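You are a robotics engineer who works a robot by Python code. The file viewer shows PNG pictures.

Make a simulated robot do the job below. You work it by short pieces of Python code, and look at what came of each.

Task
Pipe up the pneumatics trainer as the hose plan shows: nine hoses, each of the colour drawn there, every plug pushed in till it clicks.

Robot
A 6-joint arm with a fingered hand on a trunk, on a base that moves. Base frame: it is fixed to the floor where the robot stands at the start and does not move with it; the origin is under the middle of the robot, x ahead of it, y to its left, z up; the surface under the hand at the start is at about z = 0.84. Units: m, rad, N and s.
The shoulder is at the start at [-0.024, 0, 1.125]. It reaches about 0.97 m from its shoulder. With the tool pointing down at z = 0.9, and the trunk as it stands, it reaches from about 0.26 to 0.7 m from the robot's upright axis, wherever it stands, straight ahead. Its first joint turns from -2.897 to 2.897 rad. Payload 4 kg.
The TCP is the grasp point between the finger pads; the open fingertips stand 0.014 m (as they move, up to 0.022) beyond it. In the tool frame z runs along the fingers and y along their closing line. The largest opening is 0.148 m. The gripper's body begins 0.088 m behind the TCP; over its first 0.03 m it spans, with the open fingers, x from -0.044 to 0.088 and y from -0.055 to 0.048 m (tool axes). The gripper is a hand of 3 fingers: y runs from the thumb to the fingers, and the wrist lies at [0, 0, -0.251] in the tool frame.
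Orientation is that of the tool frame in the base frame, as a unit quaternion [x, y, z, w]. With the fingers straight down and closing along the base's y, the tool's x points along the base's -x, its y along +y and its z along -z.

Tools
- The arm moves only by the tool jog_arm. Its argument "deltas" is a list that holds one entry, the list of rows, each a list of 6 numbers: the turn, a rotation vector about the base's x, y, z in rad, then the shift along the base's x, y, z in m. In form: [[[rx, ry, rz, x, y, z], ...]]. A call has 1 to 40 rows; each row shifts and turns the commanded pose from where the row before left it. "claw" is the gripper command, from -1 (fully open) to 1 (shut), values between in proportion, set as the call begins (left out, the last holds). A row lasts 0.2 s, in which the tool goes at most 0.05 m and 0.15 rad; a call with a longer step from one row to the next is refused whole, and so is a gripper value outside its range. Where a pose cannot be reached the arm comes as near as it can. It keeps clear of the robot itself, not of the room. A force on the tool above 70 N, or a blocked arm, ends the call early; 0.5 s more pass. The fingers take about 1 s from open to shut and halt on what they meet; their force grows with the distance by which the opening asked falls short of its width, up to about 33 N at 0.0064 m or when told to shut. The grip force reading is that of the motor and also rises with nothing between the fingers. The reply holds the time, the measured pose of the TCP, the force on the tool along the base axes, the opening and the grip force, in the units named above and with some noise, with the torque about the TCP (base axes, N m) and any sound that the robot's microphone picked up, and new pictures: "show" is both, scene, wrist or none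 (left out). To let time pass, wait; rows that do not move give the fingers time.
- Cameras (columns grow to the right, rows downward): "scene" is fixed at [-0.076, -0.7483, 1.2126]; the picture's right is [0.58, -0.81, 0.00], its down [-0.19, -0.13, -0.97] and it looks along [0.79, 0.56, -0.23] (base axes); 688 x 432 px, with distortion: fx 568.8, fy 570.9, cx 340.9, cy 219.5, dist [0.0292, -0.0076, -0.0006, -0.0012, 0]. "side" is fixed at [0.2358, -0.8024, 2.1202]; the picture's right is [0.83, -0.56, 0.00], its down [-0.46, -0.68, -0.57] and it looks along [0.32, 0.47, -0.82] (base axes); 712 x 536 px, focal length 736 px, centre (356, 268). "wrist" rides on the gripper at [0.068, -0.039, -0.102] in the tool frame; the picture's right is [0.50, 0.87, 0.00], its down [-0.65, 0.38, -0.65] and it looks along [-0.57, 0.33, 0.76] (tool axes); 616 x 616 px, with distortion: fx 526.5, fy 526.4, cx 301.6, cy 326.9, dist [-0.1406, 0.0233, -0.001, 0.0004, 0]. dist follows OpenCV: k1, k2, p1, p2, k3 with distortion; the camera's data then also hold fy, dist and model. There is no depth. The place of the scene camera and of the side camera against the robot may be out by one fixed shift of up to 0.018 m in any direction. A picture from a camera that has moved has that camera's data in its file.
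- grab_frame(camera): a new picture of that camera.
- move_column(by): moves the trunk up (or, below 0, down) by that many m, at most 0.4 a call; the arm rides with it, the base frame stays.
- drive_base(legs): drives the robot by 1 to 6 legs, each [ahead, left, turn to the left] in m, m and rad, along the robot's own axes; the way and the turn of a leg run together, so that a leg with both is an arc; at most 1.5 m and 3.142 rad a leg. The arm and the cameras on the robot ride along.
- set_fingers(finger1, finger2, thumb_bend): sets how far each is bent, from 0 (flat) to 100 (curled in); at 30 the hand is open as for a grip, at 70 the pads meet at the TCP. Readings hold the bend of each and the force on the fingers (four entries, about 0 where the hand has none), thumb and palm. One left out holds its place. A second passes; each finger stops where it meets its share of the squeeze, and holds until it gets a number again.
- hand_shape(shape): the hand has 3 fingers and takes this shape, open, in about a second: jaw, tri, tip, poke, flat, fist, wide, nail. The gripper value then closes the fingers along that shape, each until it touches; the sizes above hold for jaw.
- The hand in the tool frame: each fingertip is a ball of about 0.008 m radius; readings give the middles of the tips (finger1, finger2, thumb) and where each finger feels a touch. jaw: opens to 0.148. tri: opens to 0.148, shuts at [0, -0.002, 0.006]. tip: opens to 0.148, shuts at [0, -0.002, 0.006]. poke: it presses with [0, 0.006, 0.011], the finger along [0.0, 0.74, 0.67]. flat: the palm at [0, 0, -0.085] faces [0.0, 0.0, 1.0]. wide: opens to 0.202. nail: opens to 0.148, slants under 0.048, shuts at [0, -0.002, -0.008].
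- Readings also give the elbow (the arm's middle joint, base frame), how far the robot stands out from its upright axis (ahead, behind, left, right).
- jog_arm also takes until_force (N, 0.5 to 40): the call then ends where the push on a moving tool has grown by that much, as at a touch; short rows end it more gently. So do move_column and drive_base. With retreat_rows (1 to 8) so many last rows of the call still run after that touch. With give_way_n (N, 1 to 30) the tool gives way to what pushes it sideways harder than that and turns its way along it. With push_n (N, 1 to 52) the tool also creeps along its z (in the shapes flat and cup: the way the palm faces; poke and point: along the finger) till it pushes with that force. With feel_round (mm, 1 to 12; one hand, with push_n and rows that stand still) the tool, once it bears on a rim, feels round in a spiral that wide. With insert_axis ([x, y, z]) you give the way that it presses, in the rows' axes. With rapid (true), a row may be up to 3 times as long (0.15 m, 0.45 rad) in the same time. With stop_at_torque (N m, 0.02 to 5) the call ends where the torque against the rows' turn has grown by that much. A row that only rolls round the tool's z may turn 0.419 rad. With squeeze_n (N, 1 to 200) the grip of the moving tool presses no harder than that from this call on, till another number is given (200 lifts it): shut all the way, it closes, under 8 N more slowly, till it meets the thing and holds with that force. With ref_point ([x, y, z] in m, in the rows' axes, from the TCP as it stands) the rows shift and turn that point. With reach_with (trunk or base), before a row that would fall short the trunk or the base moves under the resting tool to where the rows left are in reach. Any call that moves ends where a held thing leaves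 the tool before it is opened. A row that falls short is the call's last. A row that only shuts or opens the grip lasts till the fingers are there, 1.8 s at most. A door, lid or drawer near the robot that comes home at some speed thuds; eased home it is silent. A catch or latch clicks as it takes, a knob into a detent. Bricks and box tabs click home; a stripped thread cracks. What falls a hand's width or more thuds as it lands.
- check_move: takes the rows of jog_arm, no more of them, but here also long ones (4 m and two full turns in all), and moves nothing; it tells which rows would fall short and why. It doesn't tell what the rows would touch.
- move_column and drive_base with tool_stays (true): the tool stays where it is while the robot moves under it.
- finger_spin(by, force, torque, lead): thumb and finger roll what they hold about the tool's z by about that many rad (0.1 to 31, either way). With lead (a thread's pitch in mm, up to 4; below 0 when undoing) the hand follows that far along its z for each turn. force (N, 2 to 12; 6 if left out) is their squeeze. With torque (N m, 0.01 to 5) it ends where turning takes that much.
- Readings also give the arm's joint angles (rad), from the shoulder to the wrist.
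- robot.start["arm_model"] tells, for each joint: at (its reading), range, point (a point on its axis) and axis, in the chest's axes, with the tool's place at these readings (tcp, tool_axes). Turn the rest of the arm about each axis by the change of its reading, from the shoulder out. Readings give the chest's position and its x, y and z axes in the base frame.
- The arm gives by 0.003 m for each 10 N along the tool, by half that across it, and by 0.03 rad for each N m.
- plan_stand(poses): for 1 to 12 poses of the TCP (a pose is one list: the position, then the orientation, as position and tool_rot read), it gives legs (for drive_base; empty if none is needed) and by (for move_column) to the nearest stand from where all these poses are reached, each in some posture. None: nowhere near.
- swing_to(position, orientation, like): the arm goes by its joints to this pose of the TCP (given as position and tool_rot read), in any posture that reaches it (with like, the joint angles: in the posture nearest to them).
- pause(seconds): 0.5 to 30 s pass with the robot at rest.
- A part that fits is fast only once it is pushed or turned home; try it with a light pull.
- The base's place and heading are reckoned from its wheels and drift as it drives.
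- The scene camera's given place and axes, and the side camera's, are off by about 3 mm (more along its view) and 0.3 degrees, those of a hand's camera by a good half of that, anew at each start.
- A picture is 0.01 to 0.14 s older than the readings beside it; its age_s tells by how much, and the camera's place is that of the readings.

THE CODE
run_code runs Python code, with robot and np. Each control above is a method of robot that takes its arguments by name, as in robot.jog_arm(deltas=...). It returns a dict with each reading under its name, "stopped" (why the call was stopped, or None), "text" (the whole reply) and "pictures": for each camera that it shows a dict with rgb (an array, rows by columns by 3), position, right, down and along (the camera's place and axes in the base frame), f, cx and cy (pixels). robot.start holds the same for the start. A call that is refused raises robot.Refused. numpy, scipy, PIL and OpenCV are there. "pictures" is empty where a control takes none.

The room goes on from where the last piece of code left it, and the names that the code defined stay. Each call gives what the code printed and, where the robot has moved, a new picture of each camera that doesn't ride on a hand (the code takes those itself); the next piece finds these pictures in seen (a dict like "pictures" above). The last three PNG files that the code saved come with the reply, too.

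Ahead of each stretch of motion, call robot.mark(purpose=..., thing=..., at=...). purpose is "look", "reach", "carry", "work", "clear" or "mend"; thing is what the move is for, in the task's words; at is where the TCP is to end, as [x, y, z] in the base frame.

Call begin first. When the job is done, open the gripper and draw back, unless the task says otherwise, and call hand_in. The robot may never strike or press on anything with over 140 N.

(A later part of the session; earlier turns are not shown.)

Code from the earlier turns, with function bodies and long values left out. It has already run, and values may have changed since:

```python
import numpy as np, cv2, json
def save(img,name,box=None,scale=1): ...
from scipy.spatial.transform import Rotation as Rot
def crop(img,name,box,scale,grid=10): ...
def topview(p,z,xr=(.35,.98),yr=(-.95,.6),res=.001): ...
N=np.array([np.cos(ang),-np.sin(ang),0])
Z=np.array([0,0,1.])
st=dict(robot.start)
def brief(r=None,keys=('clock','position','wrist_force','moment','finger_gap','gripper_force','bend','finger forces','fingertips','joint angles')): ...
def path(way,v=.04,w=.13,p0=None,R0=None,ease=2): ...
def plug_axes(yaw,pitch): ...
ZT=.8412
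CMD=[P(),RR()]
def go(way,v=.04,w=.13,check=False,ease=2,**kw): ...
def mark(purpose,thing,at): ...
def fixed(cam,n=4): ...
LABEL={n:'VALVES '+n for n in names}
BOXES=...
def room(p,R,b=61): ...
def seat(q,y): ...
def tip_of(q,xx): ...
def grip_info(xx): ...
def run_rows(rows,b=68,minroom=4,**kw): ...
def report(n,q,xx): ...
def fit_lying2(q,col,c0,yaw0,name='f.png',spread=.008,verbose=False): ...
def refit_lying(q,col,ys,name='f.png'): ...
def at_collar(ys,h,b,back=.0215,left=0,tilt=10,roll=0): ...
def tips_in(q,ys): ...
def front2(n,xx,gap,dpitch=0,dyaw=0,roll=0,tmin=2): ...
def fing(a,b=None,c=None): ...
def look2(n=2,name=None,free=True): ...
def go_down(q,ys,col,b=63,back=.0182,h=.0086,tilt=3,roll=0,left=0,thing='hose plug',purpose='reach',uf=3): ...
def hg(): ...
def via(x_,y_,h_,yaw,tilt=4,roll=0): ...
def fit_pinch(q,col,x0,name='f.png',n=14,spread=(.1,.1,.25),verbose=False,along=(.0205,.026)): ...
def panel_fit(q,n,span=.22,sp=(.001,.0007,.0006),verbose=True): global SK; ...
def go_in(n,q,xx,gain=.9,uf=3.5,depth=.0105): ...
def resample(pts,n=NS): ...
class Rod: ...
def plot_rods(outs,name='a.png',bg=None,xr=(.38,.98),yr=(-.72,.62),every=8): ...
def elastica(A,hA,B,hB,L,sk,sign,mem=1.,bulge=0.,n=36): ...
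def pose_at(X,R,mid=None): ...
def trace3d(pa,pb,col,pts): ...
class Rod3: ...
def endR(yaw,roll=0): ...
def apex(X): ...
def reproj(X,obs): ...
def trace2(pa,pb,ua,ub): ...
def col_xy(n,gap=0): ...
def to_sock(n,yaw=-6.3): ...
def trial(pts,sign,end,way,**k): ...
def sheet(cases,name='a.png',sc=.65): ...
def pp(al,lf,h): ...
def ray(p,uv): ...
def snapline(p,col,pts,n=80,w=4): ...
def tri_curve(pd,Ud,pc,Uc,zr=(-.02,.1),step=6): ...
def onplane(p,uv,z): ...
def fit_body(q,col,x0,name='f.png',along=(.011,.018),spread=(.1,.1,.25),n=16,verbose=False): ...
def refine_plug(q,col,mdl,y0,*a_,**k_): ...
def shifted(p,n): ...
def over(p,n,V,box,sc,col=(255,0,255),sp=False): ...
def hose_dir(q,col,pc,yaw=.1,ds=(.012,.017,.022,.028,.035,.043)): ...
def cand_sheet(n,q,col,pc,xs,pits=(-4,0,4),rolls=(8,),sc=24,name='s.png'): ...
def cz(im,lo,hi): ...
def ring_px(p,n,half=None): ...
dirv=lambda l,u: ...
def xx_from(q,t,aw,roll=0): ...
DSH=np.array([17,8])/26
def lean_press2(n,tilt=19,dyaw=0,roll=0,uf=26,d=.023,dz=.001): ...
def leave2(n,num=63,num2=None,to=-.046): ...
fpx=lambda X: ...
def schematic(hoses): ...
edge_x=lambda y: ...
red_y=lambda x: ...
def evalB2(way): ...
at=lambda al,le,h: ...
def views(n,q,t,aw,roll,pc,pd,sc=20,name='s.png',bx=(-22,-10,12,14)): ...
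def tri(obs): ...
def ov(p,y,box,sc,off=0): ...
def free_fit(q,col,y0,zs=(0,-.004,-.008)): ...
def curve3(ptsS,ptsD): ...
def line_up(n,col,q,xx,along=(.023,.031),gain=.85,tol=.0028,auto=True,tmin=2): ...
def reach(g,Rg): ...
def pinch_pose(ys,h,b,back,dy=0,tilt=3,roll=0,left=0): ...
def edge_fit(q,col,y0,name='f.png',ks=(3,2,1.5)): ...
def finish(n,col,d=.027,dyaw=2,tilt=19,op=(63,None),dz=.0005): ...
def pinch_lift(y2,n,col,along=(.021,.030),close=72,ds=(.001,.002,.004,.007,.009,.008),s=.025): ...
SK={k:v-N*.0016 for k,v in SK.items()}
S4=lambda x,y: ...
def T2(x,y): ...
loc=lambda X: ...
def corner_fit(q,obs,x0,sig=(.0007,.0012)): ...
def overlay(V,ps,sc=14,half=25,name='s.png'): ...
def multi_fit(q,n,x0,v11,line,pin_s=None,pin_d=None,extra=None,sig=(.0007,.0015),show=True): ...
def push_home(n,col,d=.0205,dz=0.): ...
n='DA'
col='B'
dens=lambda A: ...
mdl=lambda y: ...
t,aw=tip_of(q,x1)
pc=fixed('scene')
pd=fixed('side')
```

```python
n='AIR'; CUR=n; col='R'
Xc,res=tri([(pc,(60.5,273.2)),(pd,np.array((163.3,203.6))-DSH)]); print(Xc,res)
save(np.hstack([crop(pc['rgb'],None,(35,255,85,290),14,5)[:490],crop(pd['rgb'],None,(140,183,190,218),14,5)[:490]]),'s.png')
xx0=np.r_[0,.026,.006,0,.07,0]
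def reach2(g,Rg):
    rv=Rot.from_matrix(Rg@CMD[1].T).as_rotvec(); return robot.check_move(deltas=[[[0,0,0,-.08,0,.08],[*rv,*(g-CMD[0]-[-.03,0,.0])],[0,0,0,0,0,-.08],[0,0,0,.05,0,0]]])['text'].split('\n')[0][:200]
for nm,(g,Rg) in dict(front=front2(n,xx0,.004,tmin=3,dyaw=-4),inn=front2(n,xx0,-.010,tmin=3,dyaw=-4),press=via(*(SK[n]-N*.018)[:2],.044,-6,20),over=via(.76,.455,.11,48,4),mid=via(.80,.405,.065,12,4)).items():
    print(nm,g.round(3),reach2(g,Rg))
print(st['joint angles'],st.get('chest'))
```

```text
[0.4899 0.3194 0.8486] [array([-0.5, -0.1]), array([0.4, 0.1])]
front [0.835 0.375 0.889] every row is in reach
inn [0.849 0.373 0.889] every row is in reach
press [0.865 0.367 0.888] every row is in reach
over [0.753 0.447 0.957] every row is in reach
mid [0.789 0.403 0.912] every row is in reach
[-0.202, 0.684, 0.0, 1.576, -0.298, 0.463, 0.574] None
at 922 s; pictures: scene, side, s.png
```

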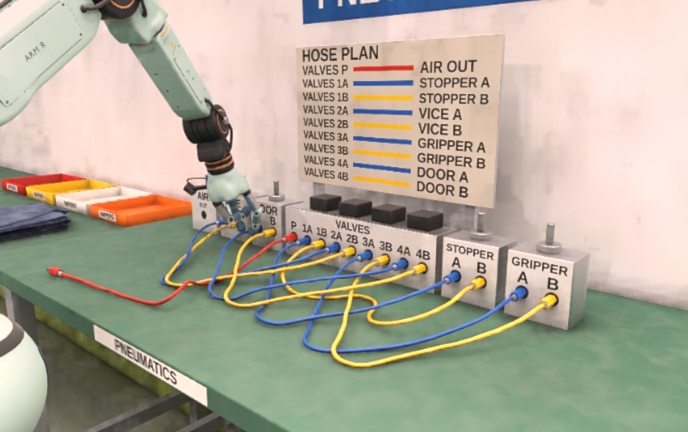

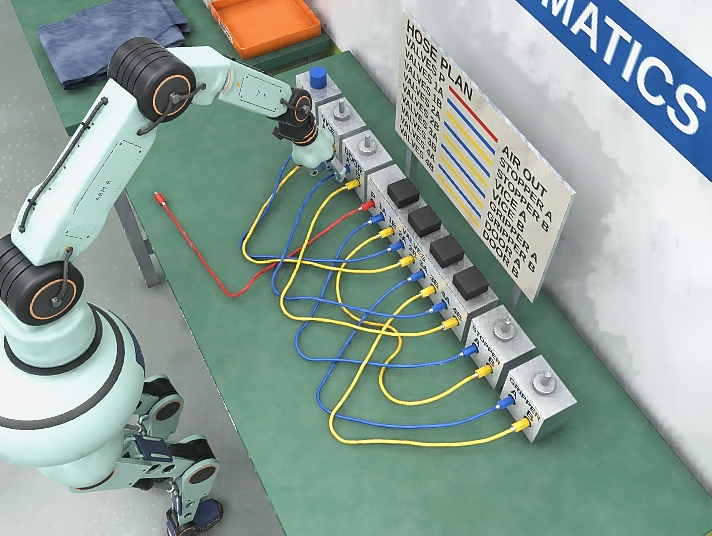

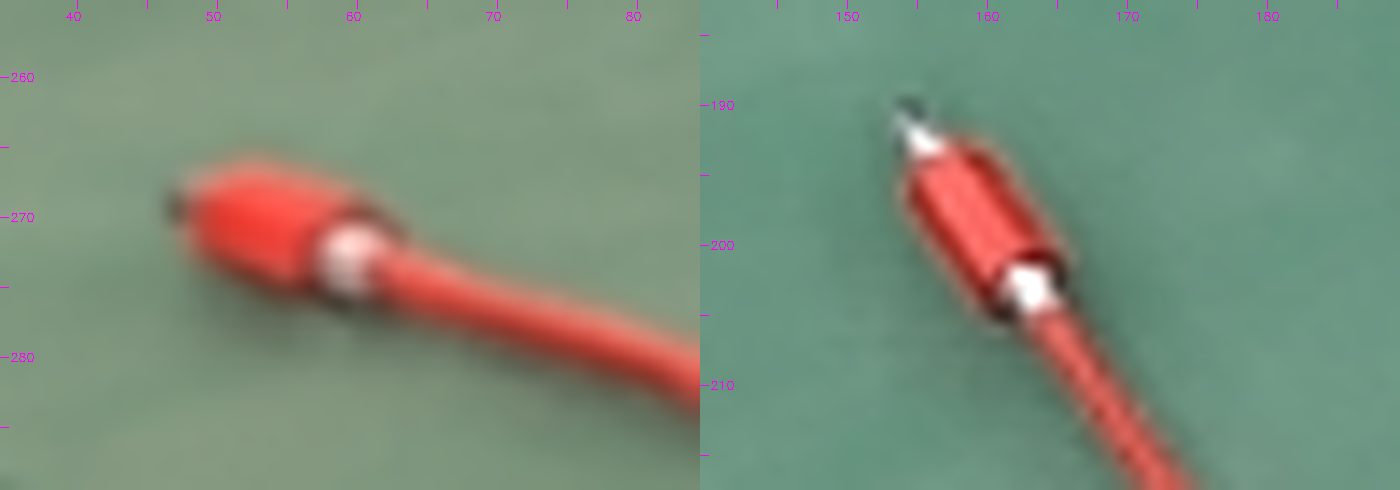

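```python
ys=np.r_[.4893,.3378,ZT+.0082,np.radians(90),0,0]
g,Rg=pinch_pose(ys,.038,63,.012,0,3,0,0)
way=[(CMD[0]-N*.012+Z*.028,CMD[1]),via(.765,.18,.10,12,12),via(.57,.29,.085,72,4),(g,Rg)]
mark('reach','red hose plug',g)
run_rows(path(way,.045,.13,p0=CMD[0],R0=CMD[1]),b=63)
q=look2(2,'w.png'); y=fit_lying2(q,col,ys[:3],ys[3]); ys=seat(q,y)
```

```text
16 rows, least room 33.5 every row is in reach
stopped: None | clock: 925.2 | wrist_force: [-0.5, 0.4, 0.2] | bend: [63.0, 63.0, 100.0] | finger forces: [0.0, 0.0, 0.0, 0.0, 0.0, 0.0] | fingertips: [[0.0183, 0.0113, 0.0067], [-0.0183, 0.0106, 0.0063], [-0.0005, 0.0284, -0.0374]] | joint angles: [-0.7, 0.394, 0.0, 2.227, -0.129, 0.387, -0.75]
  >> ["joints allow a turn about the tool's z of: [3.665, -2.269]"]
plug [0.4859 0.3359 0.85  ] height 8.8 yaw,pitch,roll [ 90.8   2.  -12.3] fit 0.07 45 cost 359
   seated [0.4862 0.3362 0.8493] axis height 8.1
at 925 s; pictures: scene, side, w.png, f.png
```

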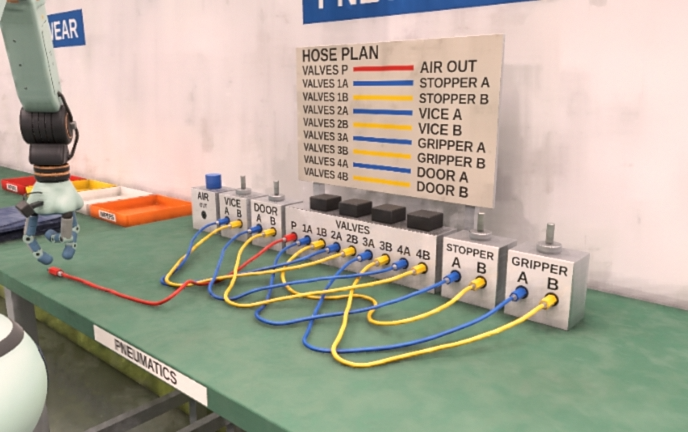

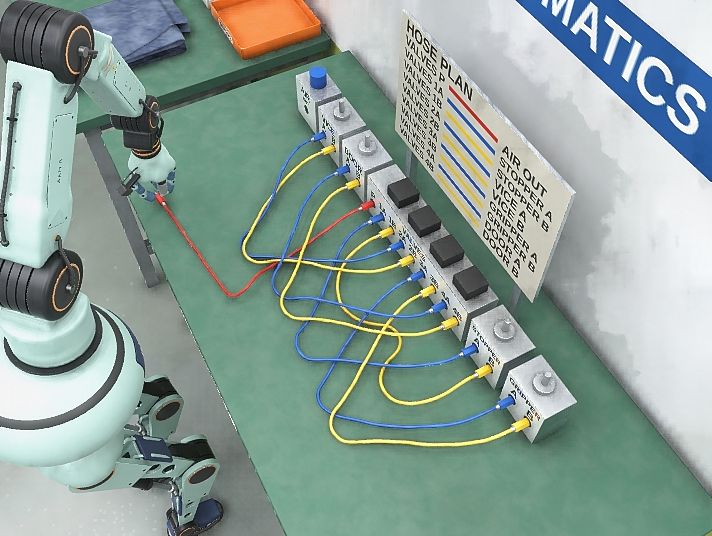

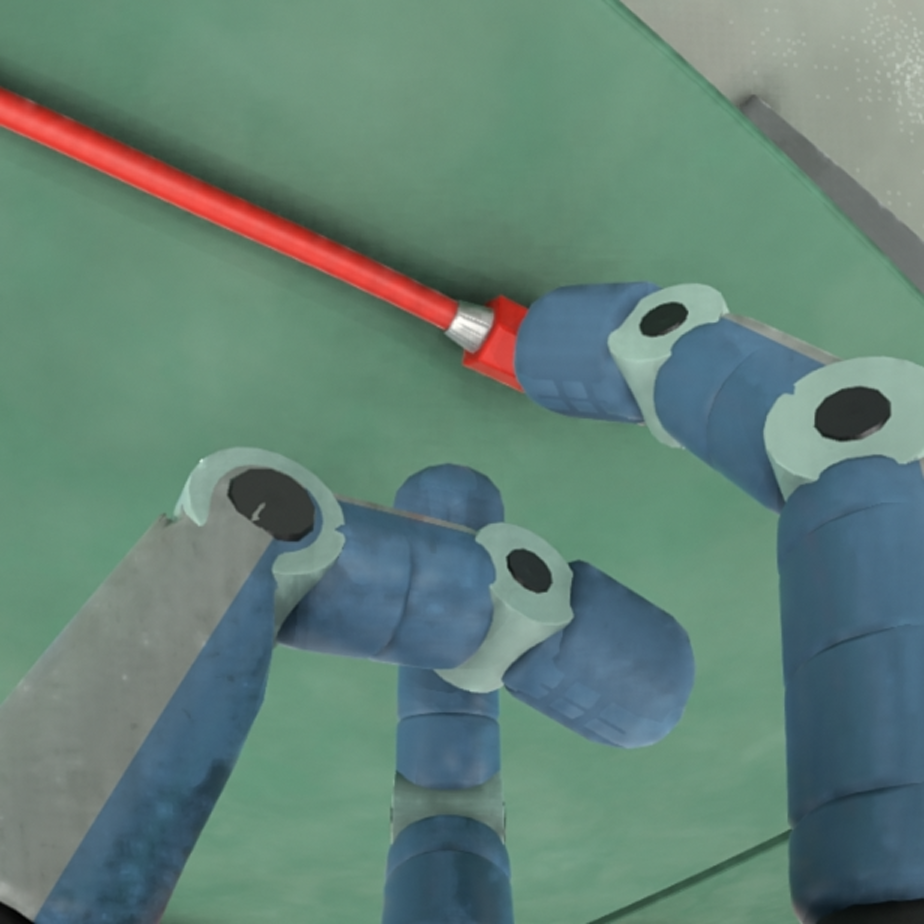

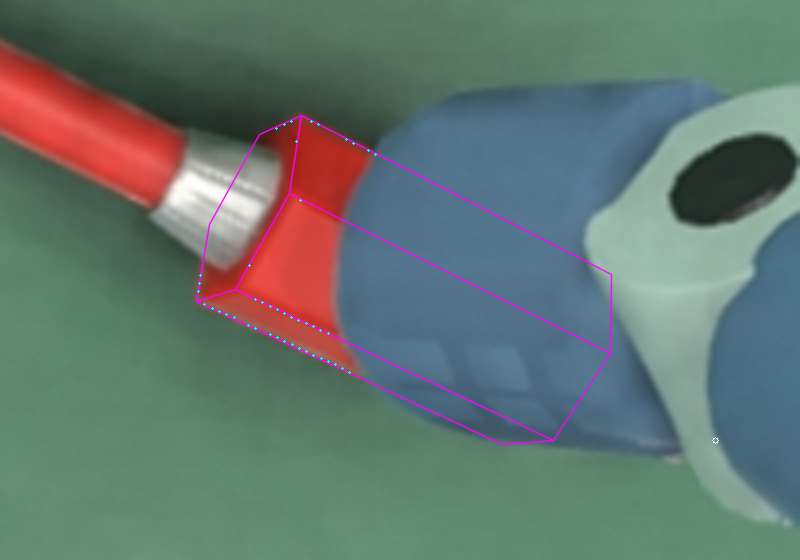

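```python
q,y2,tp=go_down(q,ys,col,b=63,back=.019,h=.0083,tilt=3,left=-.001,thing='red hose plug')
```

```text
stopped: stopped in row 8: the force on the tool changed by as much as was asked; the commanded pose now lies on the row's line, as far along as the tool got | clock: 927.5 | wrist_force: [-0.3, 0.1, 2.7] | finger forces: [1.1, 0.8, 0.1, 0.1, 0.0, 0.0] | bend: [63.0, 63.0, 100.0]
  >> ['touch: [[0.0191, 0.0046, 0.0153], [-0.0192, 0.006, 0.0158], -]', "joints allow a turn about the tool's z of: [3.665, -2.269]", "stopped in row 8: the force on the tool changed by as much as was asked; the commanded pose now lies on the row's line, as far along as the tool got"]
   refit [485.7 334.8 849.3] free z off -0.1 [ 90.3   0.3 -12.7] fit 0.07 132
   tips (along,left,height) [[-18.9, 16.0, 7.4], [-18.4, -20.1, 8.9]]
at 928 s; pictures: scene, side, w.png, f.png
```

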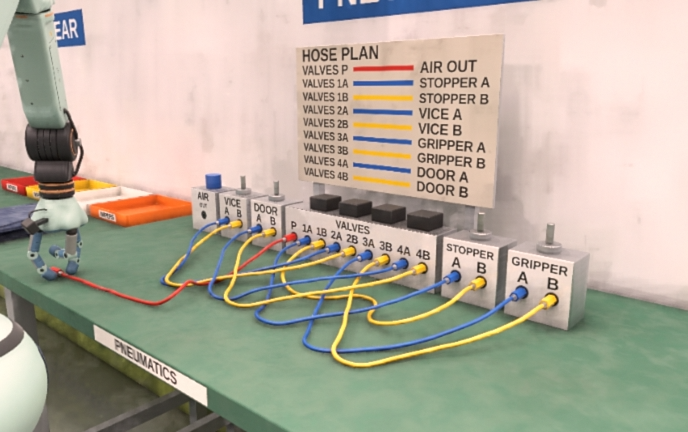

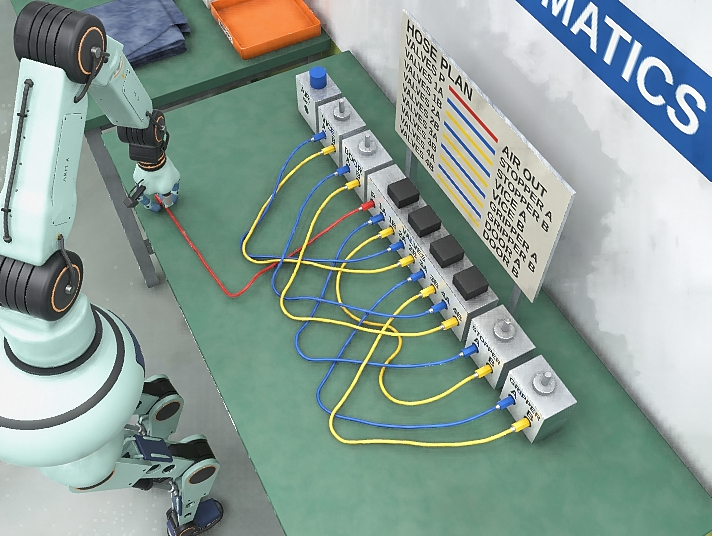

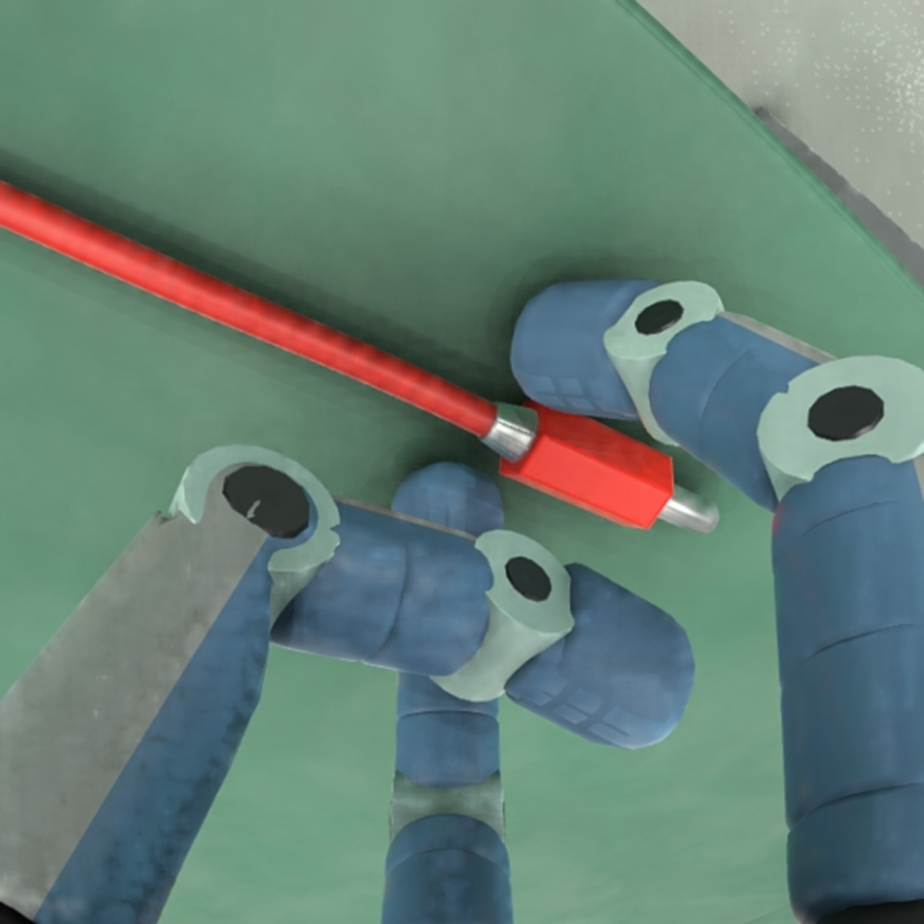

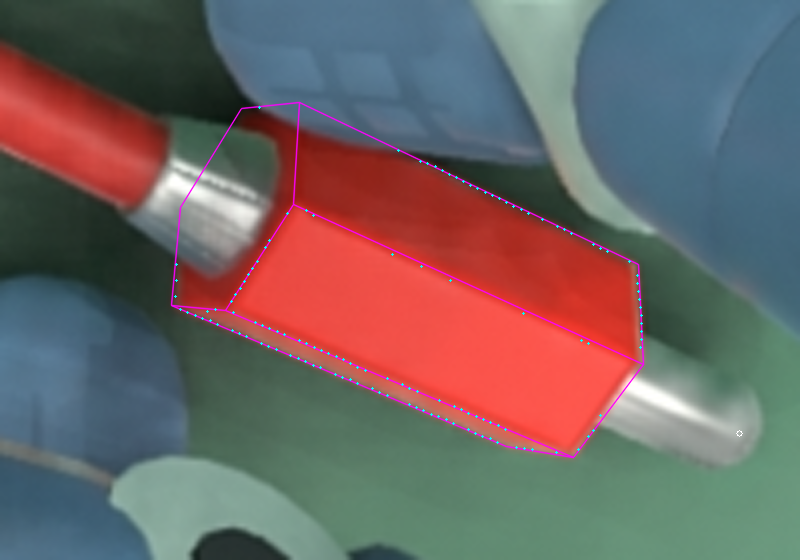

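```python
q,xx=pinch_lift(y2,n,col,(.021,.030)); grip_info(xx); print(st['fingertips'],st['finger forces'])
```

```text
[[0.0095, 0.0038, 0.0067], [-0.0093, 0.0051, 0.007], [0.0001, 0.0293, -0.0387]] 9.4 [3.6, 1.2, 0.1, 0.0, 0.0, 0.0] [-0.9, 0.8, 5.1]
stopped in row 3: the held thing left the tool; the commanded pose is now the measured one
stopped: None | clock: 930.9 | position: [0.4873, 0.3053, 0.8834] | wrist_force: [-1.2, 0.1, 0.4] | bend: [69.0, 68.0, 100.0] | finger forces: [0.1, 0.0, 0.1, 0.0, 0.0, 0.0] | fingertips: [[0.0089, 0.0041, 0.0065], [-0.0113, 0.0048, 0.007], [-0.0006, 0.0287, -0.0386]]
  >> ["joints allow a turn about the tool's z of: [3.665, -2.269]"]
half gap 10.1
   pinch fit: along,left,up [23.2  0.2 -1.5] yaw,pitch,roll [  0.8  -0.7 -20.2] fit 0.08 83 cost 1114 sd [0.5 0.5 0.7 0.5 0.7 0.3]
   grip along,below 23.2 1.5
[[0.0089, 0.0041, 0.0065], [-0.0113, 0.0048, 0.007], [-0.0006, 0.0287, -0.0386]] [0.1, 0.0, 0.1, 0.0, 0.0, 0.0]
at 931 s; pictures: scene, side, w.png, f.png
```

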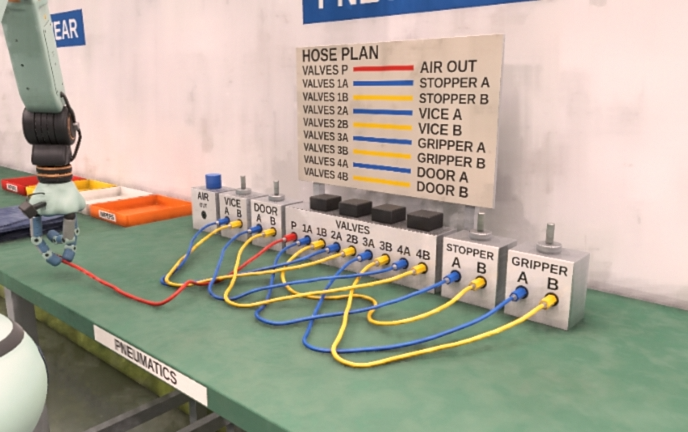

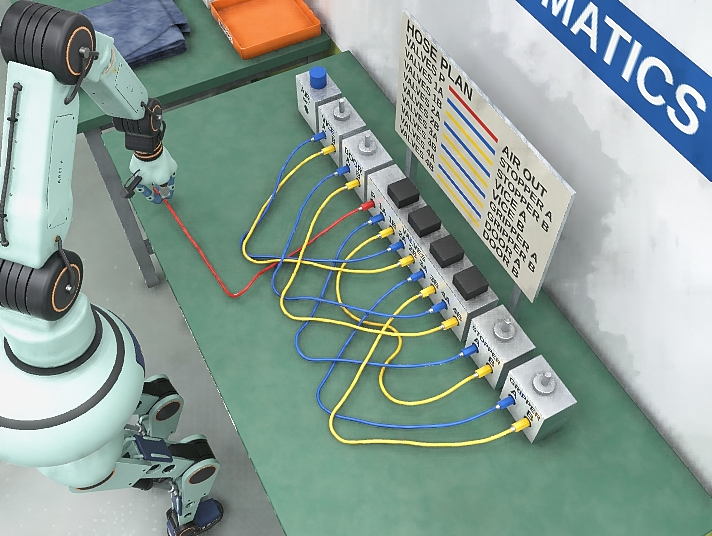

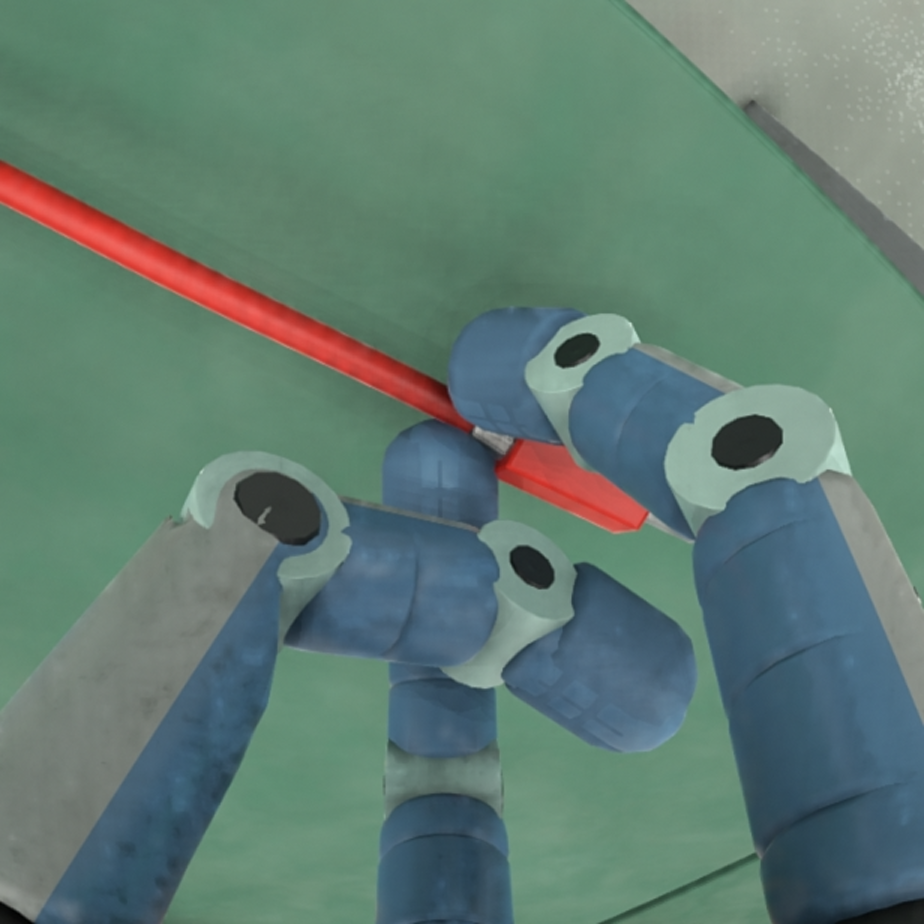

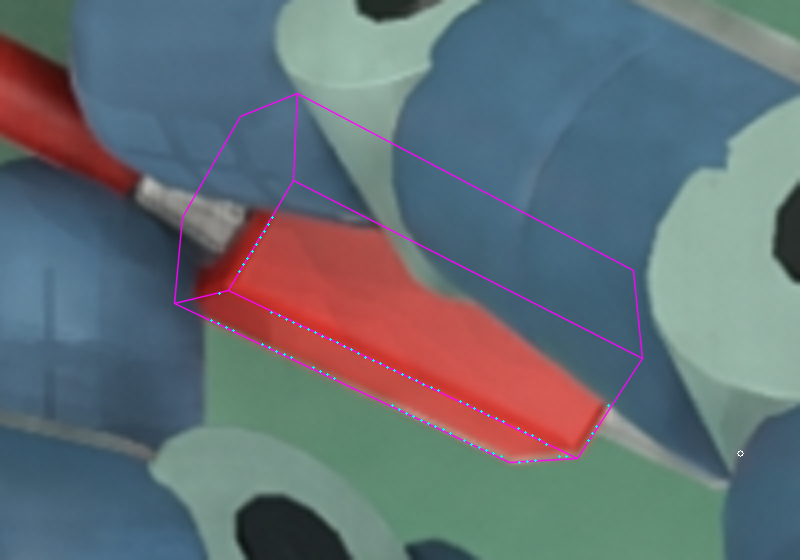

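```python
way=[via(.515,.365,.052,86,3),via(.585,.418,.072,78,3),via(.675,.435,.090,65,3)]
mark('carry','plug to '+LABEL[n],SK[n]-N*.06)
r=run_rows(path(way,.020,.10,p0=CMD[0],R0=CMD[1]),b=69)
q=look2(2,'w.png'); x1=fit_pinch(q,col,xx,along=(.021,.028),n=6)
pd=fixed('side'); save(topview(pd,.846,xr=(.42,.92),yr=(-.2,.5),res=.0006),'s.png')
```

```text
15 rows, least room 184.3 every row is in reach
stopped: None | clock: 934.4 | wrist_force: [-0.4, 0.1, -0.3] | bend: [69.0, 68.0, 100.0] | finger forces: [0.2, 0.1, 0.0, 0.0, 0.0, 0.0] | fingertips: [[0.008, 0.0036, 0.0071], [-0.0113, 0.0048, 0.007], [0.0002, 0.028, -0.0376]] | joint angles: [-0.663, 0.707, 0.0, 1.374, -0.072, 0.915, -0.428]
  >> ["joints allow a turn about the tool's z of: [3.316, -2.443]"]
   pinch fit: along,left,up [23.2 -0.2 -3.1] yaw,pitch,roll [ -1.9 -13.4  -0. ] fit 0.04 100 cost 1916 sd [0.4 0.4 0.5 0.6 1.  0.7]
at 934 s; pictures: scene, side, w.png, f.png, s.png
```

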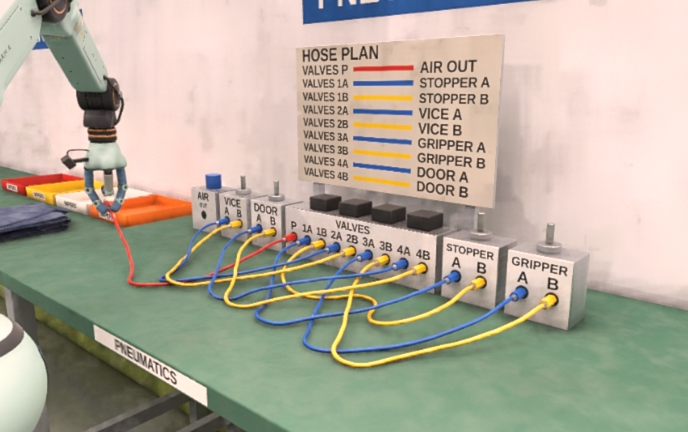

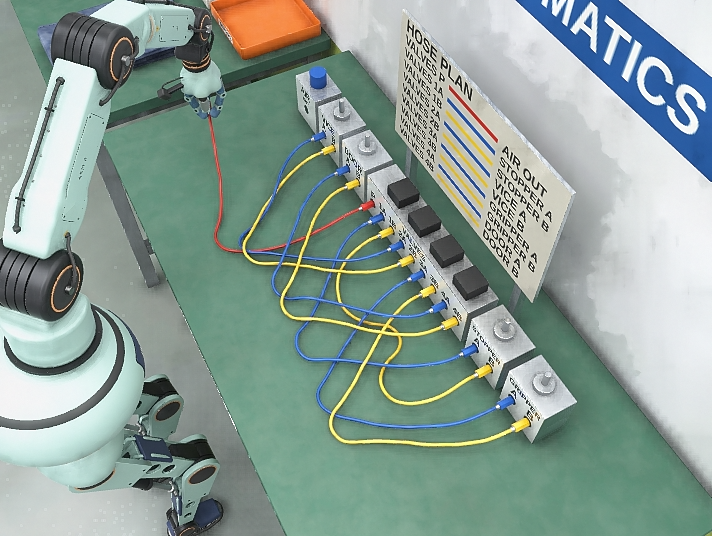

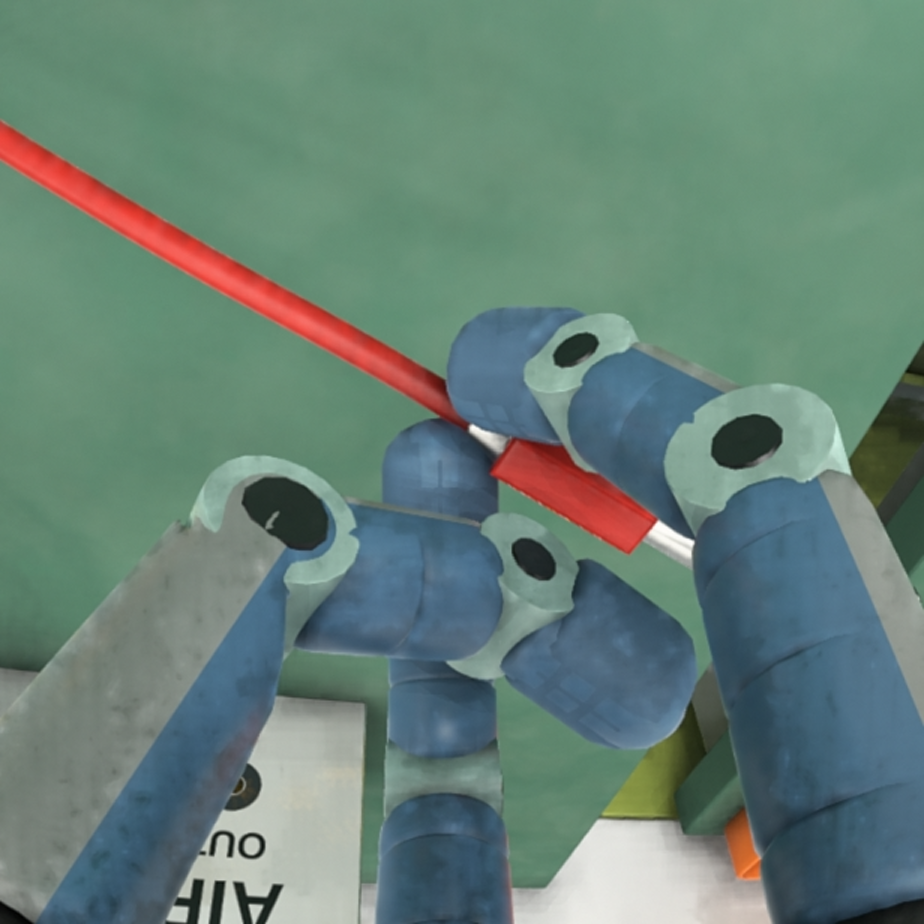

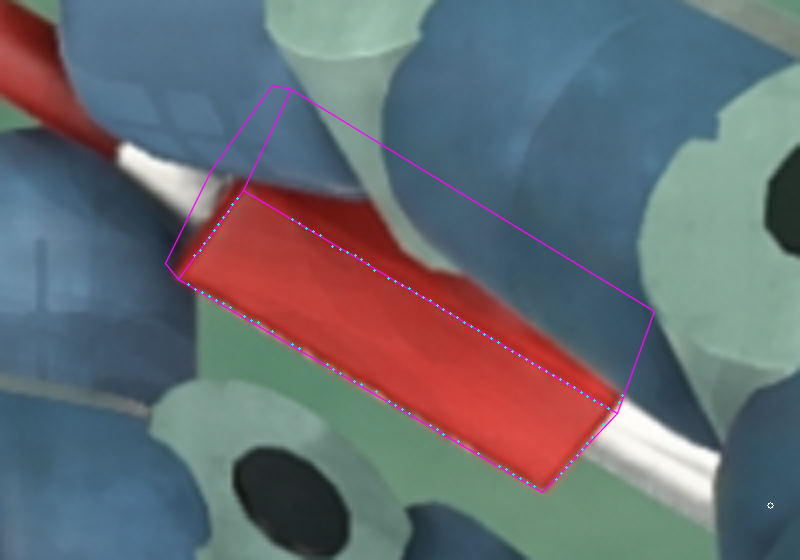

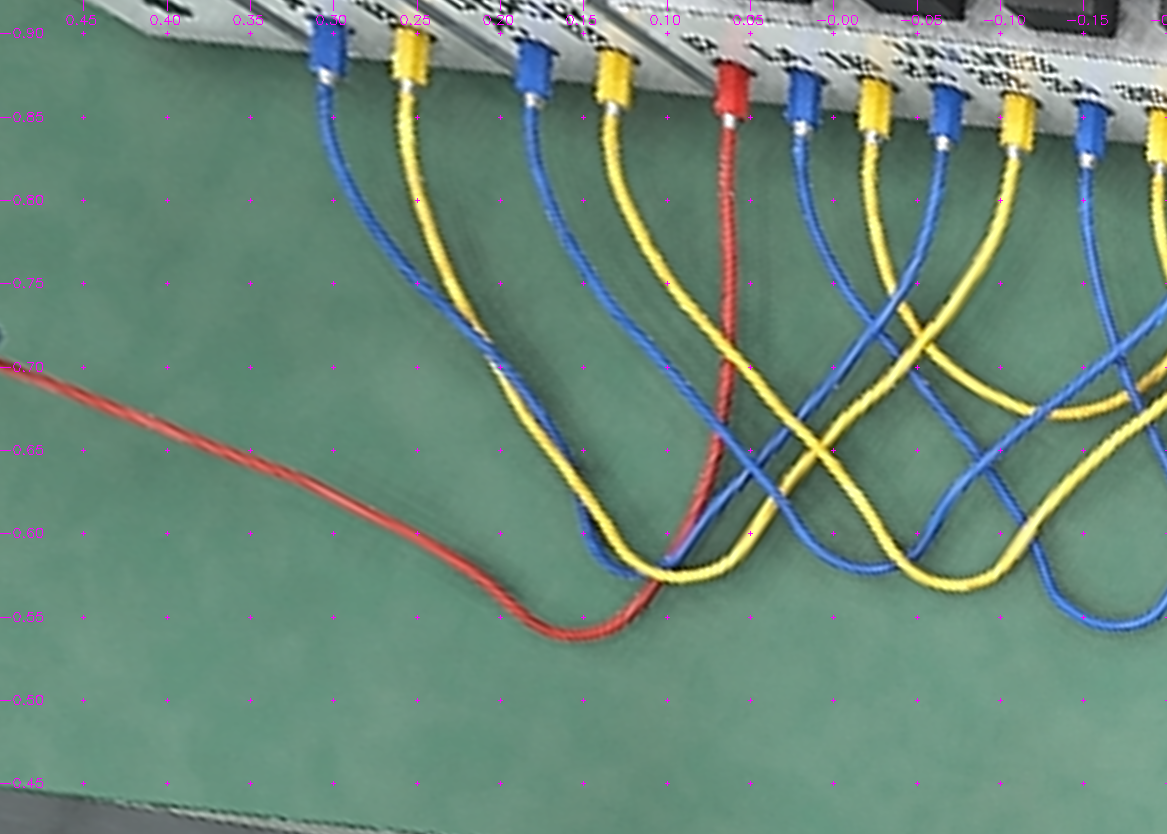

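```python
xx=x1; xg=xx.copy(); xg[4]=.0; xg[2]=.0075
p1,R1=front2(n,xg,.020,tmin=7,dyaw=-3); print(np.degrees(np.arcsin(R1[:,2]@N)))
way=[via(.745,.425,.060,48,12),via(.795,.395,.043,16,15),(p1,R1)]
mark('carry','plug to '+LABEL[n],p1)
r=run_rows(path(way,.016,.09,p0=CMD[0],R0=CMD[1]),b=69)
q=look2(3,'w.png'); panel_fit(q,n); x1=fit_pinch(q,col,xx,along=(.021,.027),n=10); report(n,q,x1); print(st['fingertips'])
pc=fixed('scene',6); pd=fixed('side',6); t,aw=tip_of(q,x1); V=views(n,q,t,aw,x1[5],pc,pd,sc=16,bx=(-34,-12,8,16))
```

```text
6.990358825666871
19 rows, least room 48.4 every row is in reach
stopped: None | clock: 938.7 | wrist_force: [0.2, -0.6, -0.8] | bend: [71.0, 66.0, 100.0] | finger forces: [0.2, 0.0, 0.0, 0.0, 0.0, 0.1] | fingertips: [[0.001, -0.0011, 0.0094], [-0.0151, 0.002, 0.0084], [0.0, 0.0287, -0.0388]] | joint angles: [-0.503, 1.011, 0.0, 0.899, -0.162, 1.026, 0.747]
  >> ["joints allow a turn about the tool's z of: [2.269, -3.665]"]
   ring arcs {'AIR': 52, 'VA': 48, 'DA': 14} shift [-3.2  0.9  0.6]
no plug in hand
Traceback (most recent call last):
  File "code447", line 6, in <module>
    q=look2(3,'w.png'); panel_fit(q,n); x1=fit_pinch(q,col,xx,along=(.021,.027),n=10); report(n,q,x1); print(st['fingertips'])
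                                                                                       ~~~~~~^^^^^^^^
  File "code117", line 19, in report
    t,aw=tip_of(q,xx); t=rel(t,n); al=np.array([aw@N,aw@Lf,aw[2]])
         ~~~~~~^^^^^^
  File "code64", line 3, in tip_of
    a=plug_axes(np.pi/2+xx[3],xx[4])[0]; return q['T']+q['Rt']@(xx[:3]+.03*a),q['Rt']@a
                        ~~^^^
TypeError: 'NoneType' object is not subscriptable
at 939 s; pictures: scene, side, w.png, f.png
```

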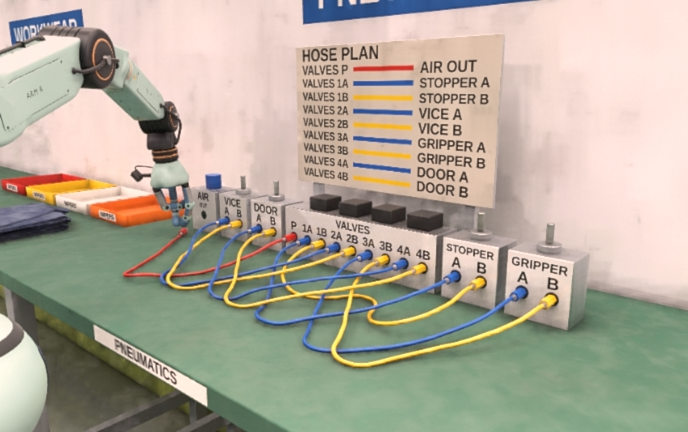

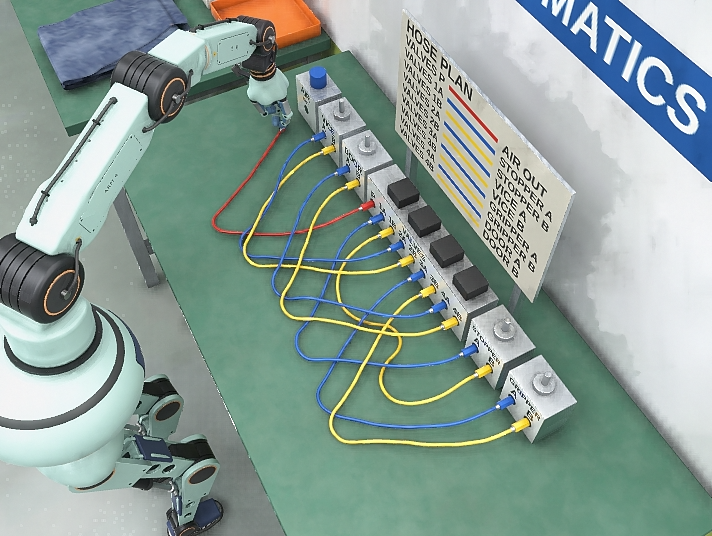

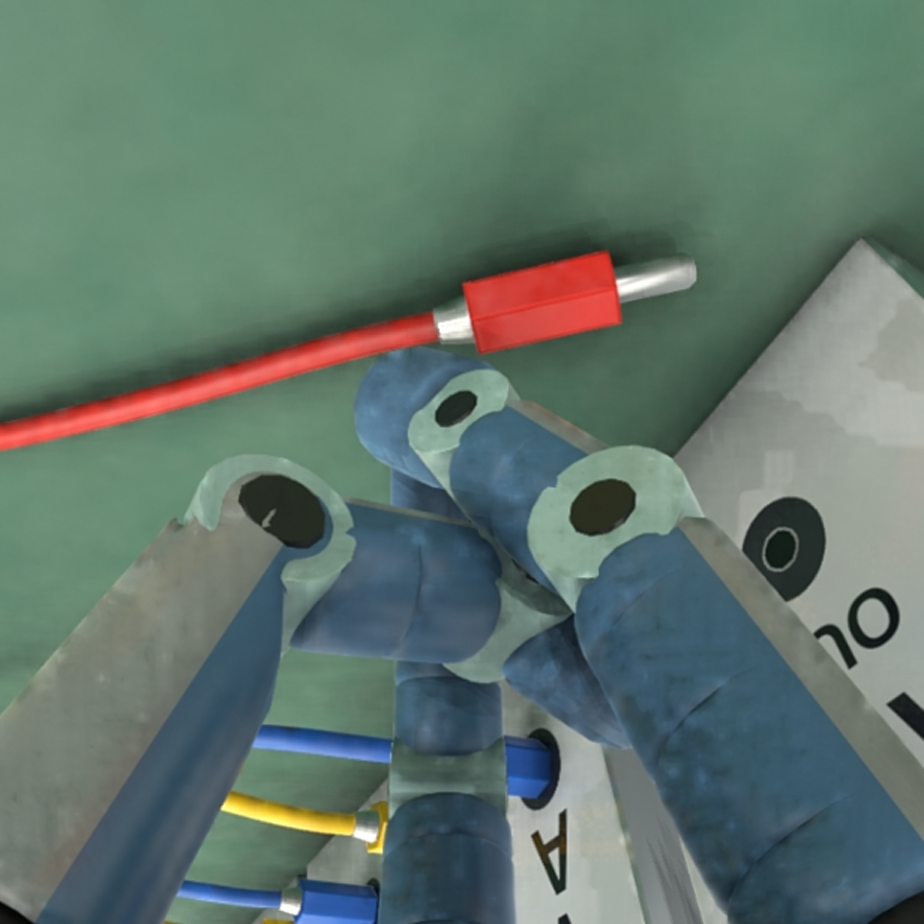

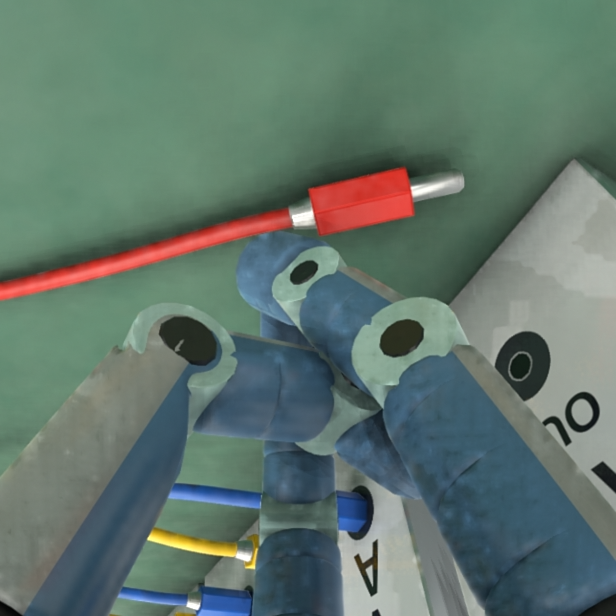

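```python
Xc=onplane(q,(303,215),ZT+.0078); Xp=onplane(q,(440,185),ZT+.0075); d=Xp-Xc; yaw0=np.arctan2(d[1],d[0]); print(Xc,np.degrees(yaw0))
y=fit_lying2(q,col,Xc+plug_axes(yaw0,0)[0]*.018,yaw0,spread=.003); ys=seat(q,y)
mark('mend','red hose plug',ys[:3]); fing(63); print(st['fingertips'],st['bend'])
for dy in (0,-6,-12):
    g,Rg=pinch_pose(ys,.009,63,.019,dy,3); print(dy,room(g,Rg,63),(g-CMD[0]).round(4),reach(g,Rg))
```

```text
[0.8242 0.3749 0.849 ] 31.32977598501372
plug [0.8393 0.3832 0.8471] height 5.9 yaw,pitch,roll [30.7 -2.1  2.8] fit 0.11 126 cost 1319
   seated [0.8386 0.384  0.8488] axis height 7.6
[[0.016, 0.0089, 0.0076], [-0.0179, 0.0097, 0.0051], [0.0002, 0.0272, -0.0382]] [64.0, 63.0, 100.0]
0 (np.float64(28.9), 19) [-0.0049 -0.0072 -0.0295] every row is in reach
-6 (np.float64(31.9), 19) [-0.0054 -0.0062 -0.0295] every row is in reach
-12 (np.float64(35.3), 19) [-0.0058 -0.0051 -0.0295] every row is in reach
at 940 s; pictures: scene, side, f.png
```

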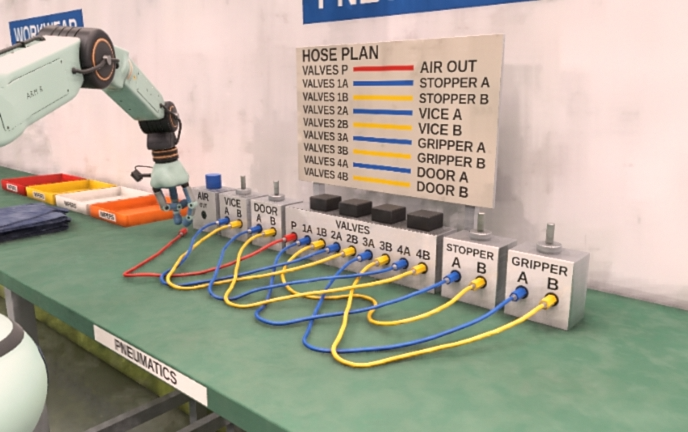

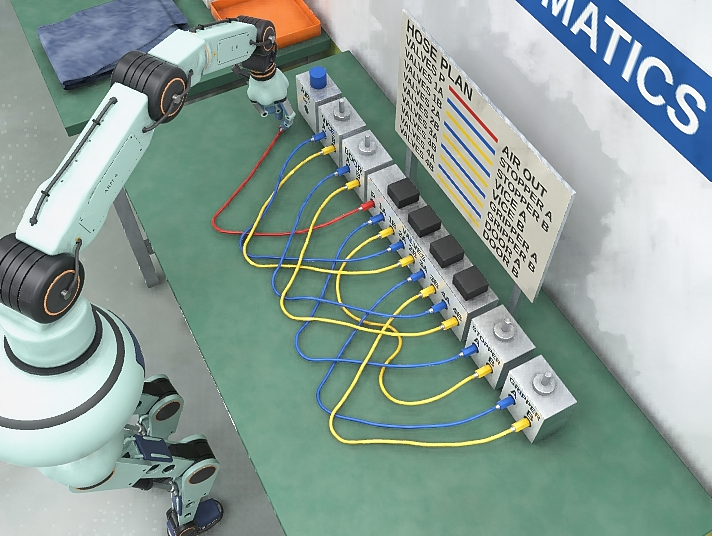

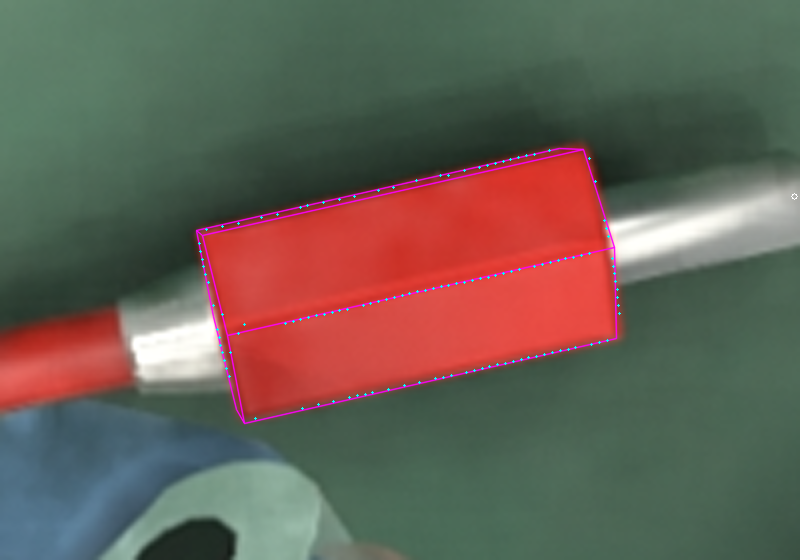

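```python
g,Rg=at_collar(ys,.0088,63,back=.019,left=-.001,tilt=3); off=(CMD[0]-q['B'])*.4
mark('mend','red hose plug',g)
go([(g+off+Z*.013,Rg),(g+off,Rg)],v=.005,w=.09,until_force=2.5,ease=1); brief(keys=('clock','wrist_force','finger forces','bend'))
q=look2(3,'w.png',free=False); y2=refit_lying(q,col,ys); tp=tips_in(q,y2)
```

```text
stopped: None | clock: 943.0 | wrist_force: [-0.3, 0.1, -0.2] | finger forces: [0.0, 0.0, 0.0, 0.0, 0.1, 0.1] | bend: [63.0, 63.0, 100.0]
  >> ["joints allow a turn about the tool's z of: [2.967, -2.967]"]
   refit [836.4 383.9 848.8] free z off -1.1 [34.2  3.3  2.6] fit 0.11 130
   tips (along,left,height) [[-17.7, 16.7, 8.7], [-20.6, -19.1, 9.9]]
at 943 s; pictures: scene, side, w.png, f.png
```

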